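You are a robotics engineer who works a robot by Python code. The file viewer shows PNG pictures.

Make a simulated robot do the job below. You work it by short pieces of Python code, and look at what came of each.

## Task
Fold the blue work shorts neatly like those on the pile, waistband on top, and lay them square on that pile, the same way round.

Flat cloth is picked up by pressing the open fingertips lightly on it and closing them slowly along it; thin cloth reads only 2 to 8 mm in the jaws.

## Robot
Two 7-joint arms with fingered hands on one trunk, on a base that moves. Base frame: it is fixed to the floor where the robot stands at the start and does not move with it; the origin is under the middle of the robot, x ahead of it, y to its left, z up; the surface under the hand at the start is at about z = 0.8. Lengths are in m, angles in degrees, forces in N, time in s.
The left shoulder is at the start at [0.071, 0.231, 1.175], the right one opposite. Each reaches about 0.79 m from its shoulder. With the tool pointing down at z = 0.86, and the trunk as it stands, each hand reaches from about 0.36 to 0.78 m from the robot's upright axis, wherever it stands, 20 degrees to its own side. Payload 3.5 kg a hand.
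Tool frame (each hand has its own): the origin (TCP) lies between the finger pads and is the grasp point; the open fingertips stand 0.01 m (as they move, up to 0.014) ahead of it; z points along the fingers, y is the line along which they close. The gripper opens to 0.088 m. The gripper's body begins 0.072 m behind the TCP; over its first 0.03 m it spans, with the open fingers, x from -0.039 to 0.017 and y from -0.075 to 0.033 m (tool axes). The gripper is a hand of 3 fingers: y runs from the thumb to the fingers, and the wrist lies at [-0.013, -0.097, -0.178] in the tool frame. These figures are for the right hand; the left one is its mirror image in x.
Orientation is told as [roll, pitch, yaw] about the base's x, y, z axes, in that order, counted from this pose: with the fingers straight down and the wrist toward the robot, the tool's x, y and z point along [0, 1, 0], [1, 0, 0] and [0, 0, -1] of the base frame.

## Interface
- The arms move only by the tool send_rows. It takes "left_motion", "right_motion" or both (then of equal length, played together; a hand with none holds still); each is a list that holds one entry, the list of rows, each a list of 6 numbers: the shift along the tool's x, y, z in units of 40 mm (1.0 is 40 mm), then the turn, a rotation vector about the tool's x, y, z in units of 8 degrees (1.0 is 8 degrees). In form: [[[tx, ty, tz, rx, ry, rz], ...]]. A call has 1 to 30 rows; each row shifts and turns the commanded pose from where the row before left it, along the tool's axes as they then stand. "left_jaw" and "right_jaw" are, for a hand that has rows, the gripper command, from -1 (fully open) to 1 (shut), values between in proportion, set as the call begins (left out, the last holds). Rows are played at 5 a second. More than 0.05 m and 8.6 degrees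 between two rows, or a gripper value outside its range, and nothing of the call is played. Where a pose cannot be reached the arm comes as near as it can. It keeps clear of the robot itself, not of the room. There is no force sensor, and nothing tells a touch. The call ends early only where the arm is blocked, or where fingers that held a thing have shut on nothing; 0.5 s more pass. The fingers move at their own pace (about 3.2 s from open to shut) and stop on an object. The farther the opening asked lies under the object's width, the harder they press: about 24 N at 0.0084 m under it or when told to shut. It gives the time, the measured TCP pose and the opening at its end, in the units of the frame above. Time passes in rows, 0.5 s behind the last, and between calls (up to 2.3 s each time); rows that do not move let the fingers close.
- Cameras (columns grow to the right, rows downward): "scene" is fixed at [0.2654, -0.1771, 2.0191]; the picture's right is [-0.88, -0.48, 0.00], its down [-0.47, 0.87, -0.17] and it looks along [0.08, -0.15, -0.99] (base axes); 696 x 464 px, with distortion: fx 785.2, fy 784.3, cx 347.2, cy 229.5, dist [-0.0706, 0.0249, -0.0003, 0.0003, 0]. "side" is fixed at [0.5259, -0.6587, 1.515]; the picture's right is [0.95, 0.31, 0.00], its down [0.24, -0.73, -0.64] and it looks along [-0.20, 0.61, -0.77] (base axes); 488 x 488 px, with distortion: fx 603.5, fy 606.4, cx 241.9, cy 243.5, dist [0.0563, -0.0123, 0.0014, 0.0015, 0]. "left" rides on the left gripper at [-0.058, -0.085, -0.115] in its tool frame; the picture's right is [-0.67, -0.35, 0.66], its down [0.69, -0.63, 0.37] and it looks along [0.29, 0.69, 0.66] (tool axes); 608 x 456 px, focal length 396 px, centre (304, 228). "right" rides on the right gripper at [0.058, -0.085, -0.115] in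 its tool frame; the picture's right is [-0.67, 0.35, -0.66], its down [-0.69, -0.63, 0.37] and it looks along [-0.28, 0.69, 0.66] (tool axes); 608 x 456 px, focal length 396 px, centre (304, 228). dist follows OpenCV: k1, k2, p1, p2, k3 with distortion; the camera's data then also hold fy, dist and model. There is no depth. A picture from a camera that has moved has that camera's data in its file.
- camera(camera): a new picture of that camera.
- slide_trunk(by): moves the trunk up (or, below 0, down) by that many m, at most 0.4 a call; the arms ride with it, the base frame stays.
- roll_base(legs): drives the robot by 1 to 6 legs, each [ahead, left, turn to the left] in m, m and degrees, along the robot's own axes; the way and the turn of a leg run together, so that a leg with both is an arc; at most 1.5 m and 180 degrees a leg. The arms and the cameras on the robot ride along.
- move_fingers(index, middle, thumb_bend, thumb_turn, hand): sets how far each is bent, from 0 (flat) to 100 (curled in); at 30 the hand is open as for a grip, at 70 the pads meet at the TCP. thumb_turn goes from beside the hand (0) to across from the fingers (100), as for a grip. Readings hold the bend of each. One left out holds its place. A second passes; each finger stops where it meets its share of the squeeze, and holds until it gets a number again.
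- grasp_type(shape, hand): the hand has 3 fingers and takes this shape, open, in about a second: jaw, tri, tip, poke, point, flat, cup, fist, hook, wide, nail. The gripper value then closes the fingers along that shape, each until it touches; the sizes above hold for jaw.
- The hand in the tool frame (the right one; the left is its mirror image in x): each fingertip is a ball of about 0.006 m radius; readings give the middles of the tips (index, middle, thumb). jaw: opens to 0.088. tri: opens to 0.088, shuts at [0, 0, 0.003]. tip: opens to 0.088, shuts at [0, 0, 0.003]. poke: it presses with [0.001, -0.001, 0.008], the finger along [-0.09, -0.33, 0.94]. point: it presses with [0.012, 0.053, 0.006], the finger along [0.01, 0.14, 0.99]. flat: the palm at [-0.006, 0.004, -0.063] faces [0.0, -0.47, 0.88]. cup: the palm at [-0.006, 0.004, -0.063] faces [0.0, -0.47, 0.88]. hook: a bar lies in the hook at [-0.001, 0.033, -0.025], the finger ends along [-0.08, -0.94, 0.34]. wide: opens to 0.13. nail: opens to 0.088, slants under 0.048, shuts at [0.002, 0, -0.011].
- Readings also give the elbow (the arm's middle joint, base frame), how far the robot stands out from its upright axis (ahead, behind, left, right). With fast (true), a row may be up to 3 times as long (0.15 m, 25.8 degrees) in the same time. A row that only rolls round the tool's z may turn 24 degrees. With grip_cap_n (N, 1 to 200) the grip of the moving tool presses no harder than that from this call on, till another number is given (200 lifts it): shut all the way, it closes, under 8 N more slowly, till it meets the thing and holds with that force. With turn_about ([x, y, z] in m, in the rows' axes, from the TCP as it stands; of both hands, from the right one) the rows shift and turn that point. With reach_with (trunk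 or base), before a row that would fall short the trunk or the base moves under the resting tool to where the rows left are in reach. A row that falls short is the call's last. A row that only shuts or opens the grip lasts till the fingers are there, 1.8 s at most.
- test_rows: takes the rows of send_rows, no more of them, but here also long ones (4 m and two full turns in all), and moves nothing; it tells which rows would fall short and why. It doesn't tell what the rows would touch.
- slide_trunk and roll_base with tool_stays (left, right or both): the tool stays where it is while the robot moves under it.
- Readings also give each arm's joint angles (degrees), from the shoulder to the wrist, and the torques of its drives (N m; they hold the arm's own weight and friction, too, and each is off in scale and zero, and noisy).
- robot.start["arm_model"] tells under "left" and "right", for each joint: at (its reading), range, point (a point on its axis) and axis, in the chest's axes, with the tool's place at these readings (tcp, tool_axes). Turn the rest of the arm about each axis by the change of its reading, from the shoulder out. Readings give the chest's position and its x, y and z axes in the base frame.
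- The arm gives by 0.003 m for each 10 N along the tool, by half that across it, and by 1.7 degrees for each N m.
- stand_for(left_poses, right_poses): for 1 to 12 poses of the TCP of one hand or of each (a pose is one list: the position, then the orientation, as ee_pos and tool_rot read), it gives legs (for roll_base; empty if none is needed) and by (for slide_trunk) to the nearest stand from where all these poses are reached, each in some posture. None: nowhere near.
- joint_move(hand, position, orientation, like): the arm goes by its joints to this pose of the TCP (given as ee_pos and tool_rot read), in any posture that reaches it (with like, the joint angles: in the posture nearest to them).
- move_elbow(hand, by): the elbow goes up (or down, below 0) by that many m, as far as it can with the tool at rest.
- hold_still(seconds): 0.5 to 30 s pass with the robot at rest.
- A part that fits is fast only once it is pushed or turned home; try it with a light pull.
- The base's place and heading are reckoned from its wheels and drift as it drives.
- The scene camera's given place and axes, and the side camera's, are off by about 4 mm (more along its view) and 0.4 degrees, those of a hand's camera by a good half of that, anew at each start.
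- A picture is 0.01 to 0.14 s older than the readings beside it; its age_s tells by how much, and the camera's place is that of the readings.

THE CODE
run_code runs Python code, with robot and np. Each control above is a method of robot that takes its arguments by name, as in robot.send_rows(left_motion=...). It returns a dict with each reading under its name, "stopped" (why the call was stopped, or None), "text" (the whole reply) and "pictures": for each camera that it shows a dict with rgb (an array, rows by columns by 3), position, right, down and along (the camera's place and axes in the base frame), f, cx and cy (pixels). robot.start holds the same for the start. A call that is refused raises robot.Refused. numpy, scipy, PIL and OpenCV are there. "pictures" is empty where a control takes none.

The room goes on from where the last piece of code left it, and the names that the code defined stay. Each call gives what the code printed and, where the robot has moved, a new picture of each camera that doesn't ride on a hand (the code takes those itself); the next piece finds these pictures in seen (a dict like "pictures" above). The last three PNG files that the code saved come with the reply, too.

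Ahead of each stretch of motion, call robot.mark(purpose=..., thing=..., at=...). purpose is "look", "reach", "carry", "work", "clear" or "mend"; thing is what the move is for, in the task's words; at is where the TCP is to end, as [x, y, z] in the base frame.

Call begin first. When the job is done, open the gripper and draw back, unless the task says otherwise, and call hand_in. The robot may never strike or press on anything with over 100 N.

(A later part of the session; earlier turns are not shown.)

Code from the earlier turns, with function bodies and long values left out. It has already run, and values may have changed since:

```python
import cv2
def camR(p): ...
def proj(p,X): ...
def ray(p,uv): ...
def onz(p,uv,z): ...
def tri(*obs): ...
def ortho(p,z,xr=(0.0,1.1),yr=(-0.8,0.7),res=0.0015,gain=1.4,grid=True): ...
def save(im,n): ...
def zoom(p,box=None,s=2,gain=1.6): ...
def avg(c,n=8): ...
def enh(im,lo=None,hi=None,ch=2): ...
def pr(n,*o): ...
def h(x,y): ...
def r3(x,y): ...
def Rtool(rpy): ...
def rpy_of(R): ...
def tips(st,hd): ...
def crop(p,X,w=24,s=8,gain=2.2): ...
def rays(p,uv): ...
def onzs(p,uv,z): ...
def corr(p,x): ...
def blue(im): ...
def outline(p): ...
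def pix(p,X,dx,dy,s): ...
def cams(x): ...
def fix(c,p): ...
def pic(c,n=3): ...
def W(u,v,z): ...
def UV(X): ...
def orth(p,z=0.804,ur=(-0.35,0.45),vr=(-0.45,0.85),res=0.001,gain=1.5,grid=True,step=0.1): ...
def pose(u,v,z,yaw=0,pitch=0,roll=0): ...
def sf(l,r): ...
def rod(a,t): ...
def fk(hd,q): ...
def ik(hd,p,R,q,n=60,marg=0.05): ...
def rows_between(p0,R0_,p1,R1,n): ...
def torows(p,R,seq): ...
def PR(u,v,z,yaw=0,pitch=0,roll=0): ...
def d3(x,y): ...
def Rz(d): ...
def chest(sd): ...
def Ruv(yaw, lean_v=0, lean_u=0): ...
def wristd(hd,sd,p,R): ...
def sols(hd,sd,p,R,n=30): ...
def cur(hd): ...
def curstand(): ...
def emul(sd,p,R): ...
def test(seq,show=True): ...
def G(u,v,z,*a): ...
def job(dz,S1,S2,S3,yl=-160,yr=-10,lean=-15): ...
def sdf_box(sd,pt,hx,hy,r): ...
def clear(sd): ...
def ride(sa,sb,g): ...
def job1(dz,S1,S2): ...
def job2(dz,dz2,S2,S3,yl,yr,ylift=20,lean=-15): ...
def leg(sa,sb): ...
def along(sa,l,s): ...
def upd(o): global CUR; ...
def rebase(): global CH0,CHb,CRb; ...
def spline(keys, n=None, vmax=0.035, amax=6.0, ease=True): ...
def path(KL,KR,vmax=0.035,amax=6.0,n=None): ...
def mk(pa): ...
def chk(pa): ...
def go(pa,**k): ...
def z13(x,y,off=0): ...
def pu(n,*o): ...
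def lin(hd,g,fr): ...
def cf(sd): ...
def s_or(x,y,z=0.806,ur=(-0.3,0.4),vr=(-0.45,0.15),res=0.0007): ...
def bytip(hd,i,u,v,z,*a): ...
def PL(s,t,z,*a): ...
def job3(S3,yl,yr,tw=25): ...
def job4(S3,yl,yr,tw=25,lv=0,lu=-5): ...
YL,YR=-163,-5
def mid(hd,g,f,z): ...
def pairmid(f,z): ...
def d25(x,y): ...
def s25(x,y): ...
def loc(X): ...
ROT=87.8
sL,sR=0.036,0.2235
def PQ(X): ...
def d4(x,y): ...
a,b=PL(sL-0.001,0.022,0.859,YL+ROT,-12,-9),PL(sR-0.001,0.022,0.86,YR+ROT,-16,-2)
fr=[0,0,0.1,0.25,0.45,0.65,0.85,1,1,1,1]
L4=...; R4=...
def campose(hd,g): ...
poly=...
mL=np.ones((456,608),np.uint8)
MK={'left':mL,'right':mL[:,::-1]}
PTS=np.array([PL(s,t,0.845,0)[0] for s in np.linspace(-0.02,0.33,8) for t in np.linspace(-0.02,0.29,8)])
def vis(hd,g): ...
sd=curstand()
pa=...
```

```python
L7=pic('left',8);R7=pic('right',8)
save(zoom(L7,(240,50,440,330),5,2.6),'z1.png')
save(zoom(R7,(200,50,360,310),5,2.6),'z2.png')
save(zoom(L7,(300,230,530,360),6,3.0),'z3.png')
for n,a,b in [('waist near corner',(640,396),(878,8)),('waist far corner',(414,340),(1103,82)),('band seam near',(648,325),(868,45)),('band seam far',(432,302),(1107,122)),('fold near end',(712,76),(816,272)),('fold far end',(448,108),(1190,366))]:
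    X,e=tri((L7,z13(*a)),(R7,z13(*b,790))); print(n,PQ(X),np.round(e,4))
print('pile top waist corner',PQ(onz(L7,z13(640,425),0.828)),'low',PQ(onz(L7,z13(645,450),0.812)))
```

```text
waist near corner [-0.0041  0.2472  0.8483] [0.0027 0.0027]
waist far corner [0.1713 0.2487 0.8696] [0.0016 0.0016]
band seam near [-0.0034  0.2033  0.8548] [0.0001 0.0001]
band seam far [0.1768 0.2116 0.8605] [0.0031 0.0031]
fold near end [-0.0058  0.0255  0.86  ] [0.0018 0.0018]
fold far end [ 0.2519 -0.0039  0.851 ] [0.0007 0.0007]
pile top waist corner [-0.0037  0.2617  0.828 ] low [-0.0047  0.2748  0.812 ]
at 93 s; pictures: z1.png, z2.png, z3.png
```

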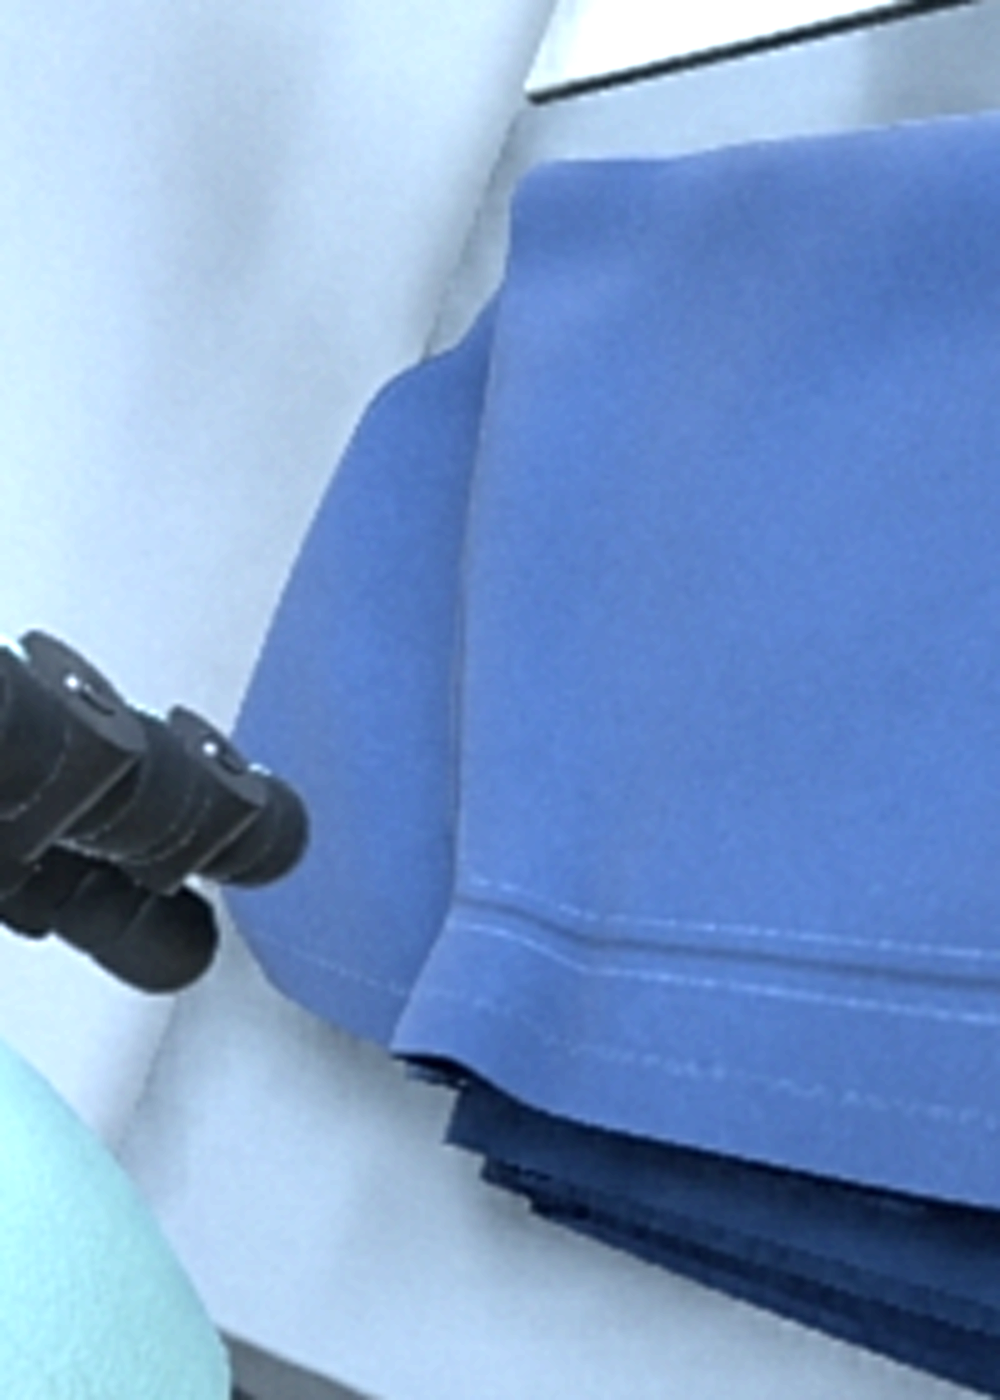

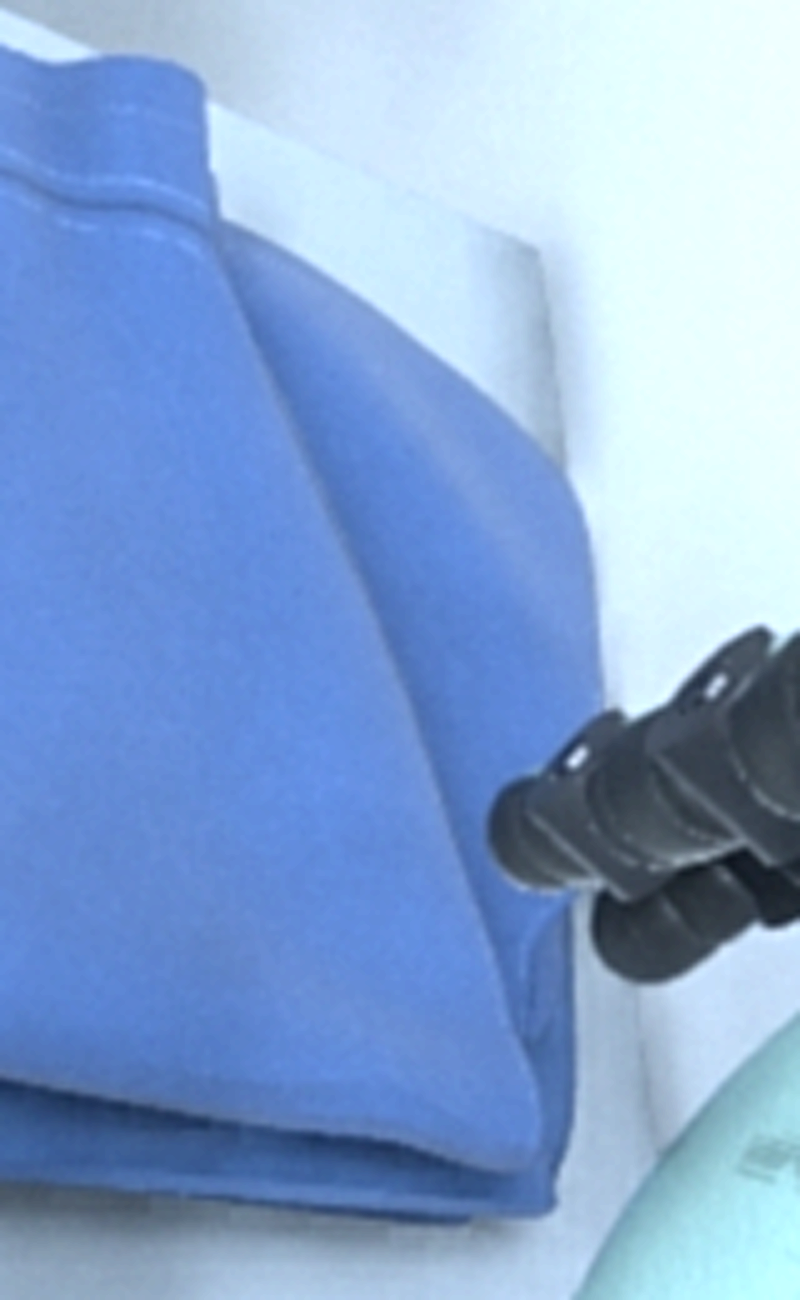

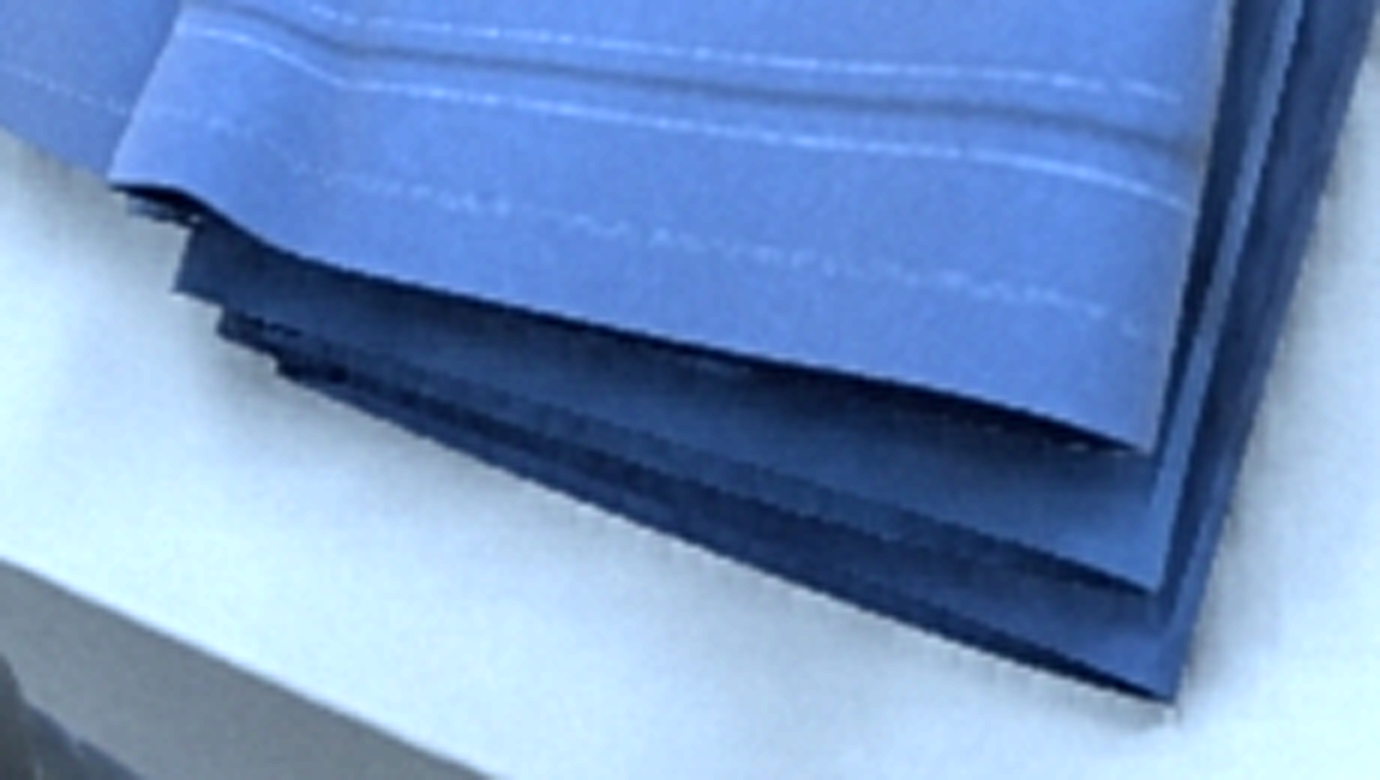

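```python
def l5(x,y): return (240+(x+0.5)/5-0.5,50+(y+0.5)/5-0.5)
def r5(x,y): return (200+(x+0.5)/5-0.5,50+(y+0.5)/5-0.5)
Lsil=[(385,1045),(330,1020),(275,985),(240,930),(215,885),(235,725),(300,565),(370,405),(420,360)]
Rsil=[(225,218),(320,270),(420,345),(510,420),(565,475),(590,540),(603,700),(570,900),(530,950)]
import matplotlib
```

```text
Traceback (most recent call last):
  File "code58", line 6, in <module>
    import matplotlib
ModuleNotFoundError: No module named 'matplotlib'
at 93 s; pictures: none, as the robot has not moved
```

```python
def l5(x,y): return (240+(x+0.5)/5-0.5,50+(y+0.5)/5-0.5)
def r5(x,y): return (200+(x+0.5)/5-0.5,50+(y+0.5)/5-0.5)
Lsil=[(385,1045),(330,1020),(275,985),(240,930),(215,885),(235,725),(300,565),(370,405),(420,360)]
Rsil=[(225,218),(320,270),(420,345),(510,420),(565,475),(590,540),(603,700),(570,900),(530,950)]
ims=[]
for z in (0.815,0.83,0.845,0.86):
    im=np.full((400,400,3),255,np.uint8)
    f=lambda q:(int((0.3-q[1])*1300),int((0.4-q[0])*1300))
    for g in np.arange(0,0.41,0.05):
        cv2.line(im,f((g,0)),f((g,0.3)),(220,220,220)); cv2.line(im,f((0,g)),f((0.4,g)),(220,220,220)); cv2.putText(im,f'{g:.2f}',f((g,0.3)),0,0.4,(0,0,0)); cv2.putText(im,f'{g:.2f}',f((0.385,g)),0,0.4,(0,0,0))
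    cv2.polylines(im,[np.array([f(PQ(onz(L7,l5(*p),z))) for p in Lsil])],False,(255,0,0),2)
    cv2.polylines(im,[np.array([f(PQ(onz(R7,r5(*p),z))) for p in Rsil])],False,(0,0,255),2)
    cv2.putText(im,str(z),(300,390),0,0.6,(0,0,0)); ims.append(im)
save(np.hstack(ims),'z1.png')
print(PQ(L7['position']),PQ(R7['position']))
for n,q in [('flat',(0.312,0.228,0.84)),('droop',(0.30,0.218,0.805))]:
    X=PL(*q,0)[0]; print(n,(proj(L7,X)-[240,50])*5,(proj(R7,X)-[200,50])*5)
```

```text
[-0.1289  0.2957  1.1748] [-0.0084 -0.1187  1.1719]
flat [125.51166149 935.60442609] [594.27011045 391.32446043]
droop [250.45672658 950.71476873] [491.37454232 473.99099634]
at 93 s; pictures: z1.png
```

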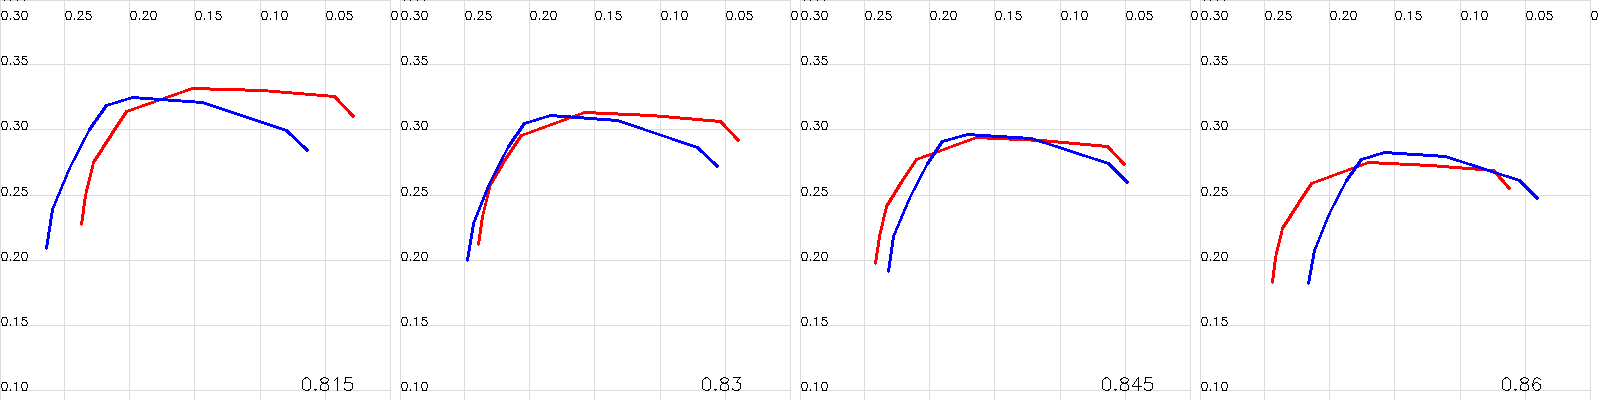

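Request:
hand_in()

```text
Handed in.
```

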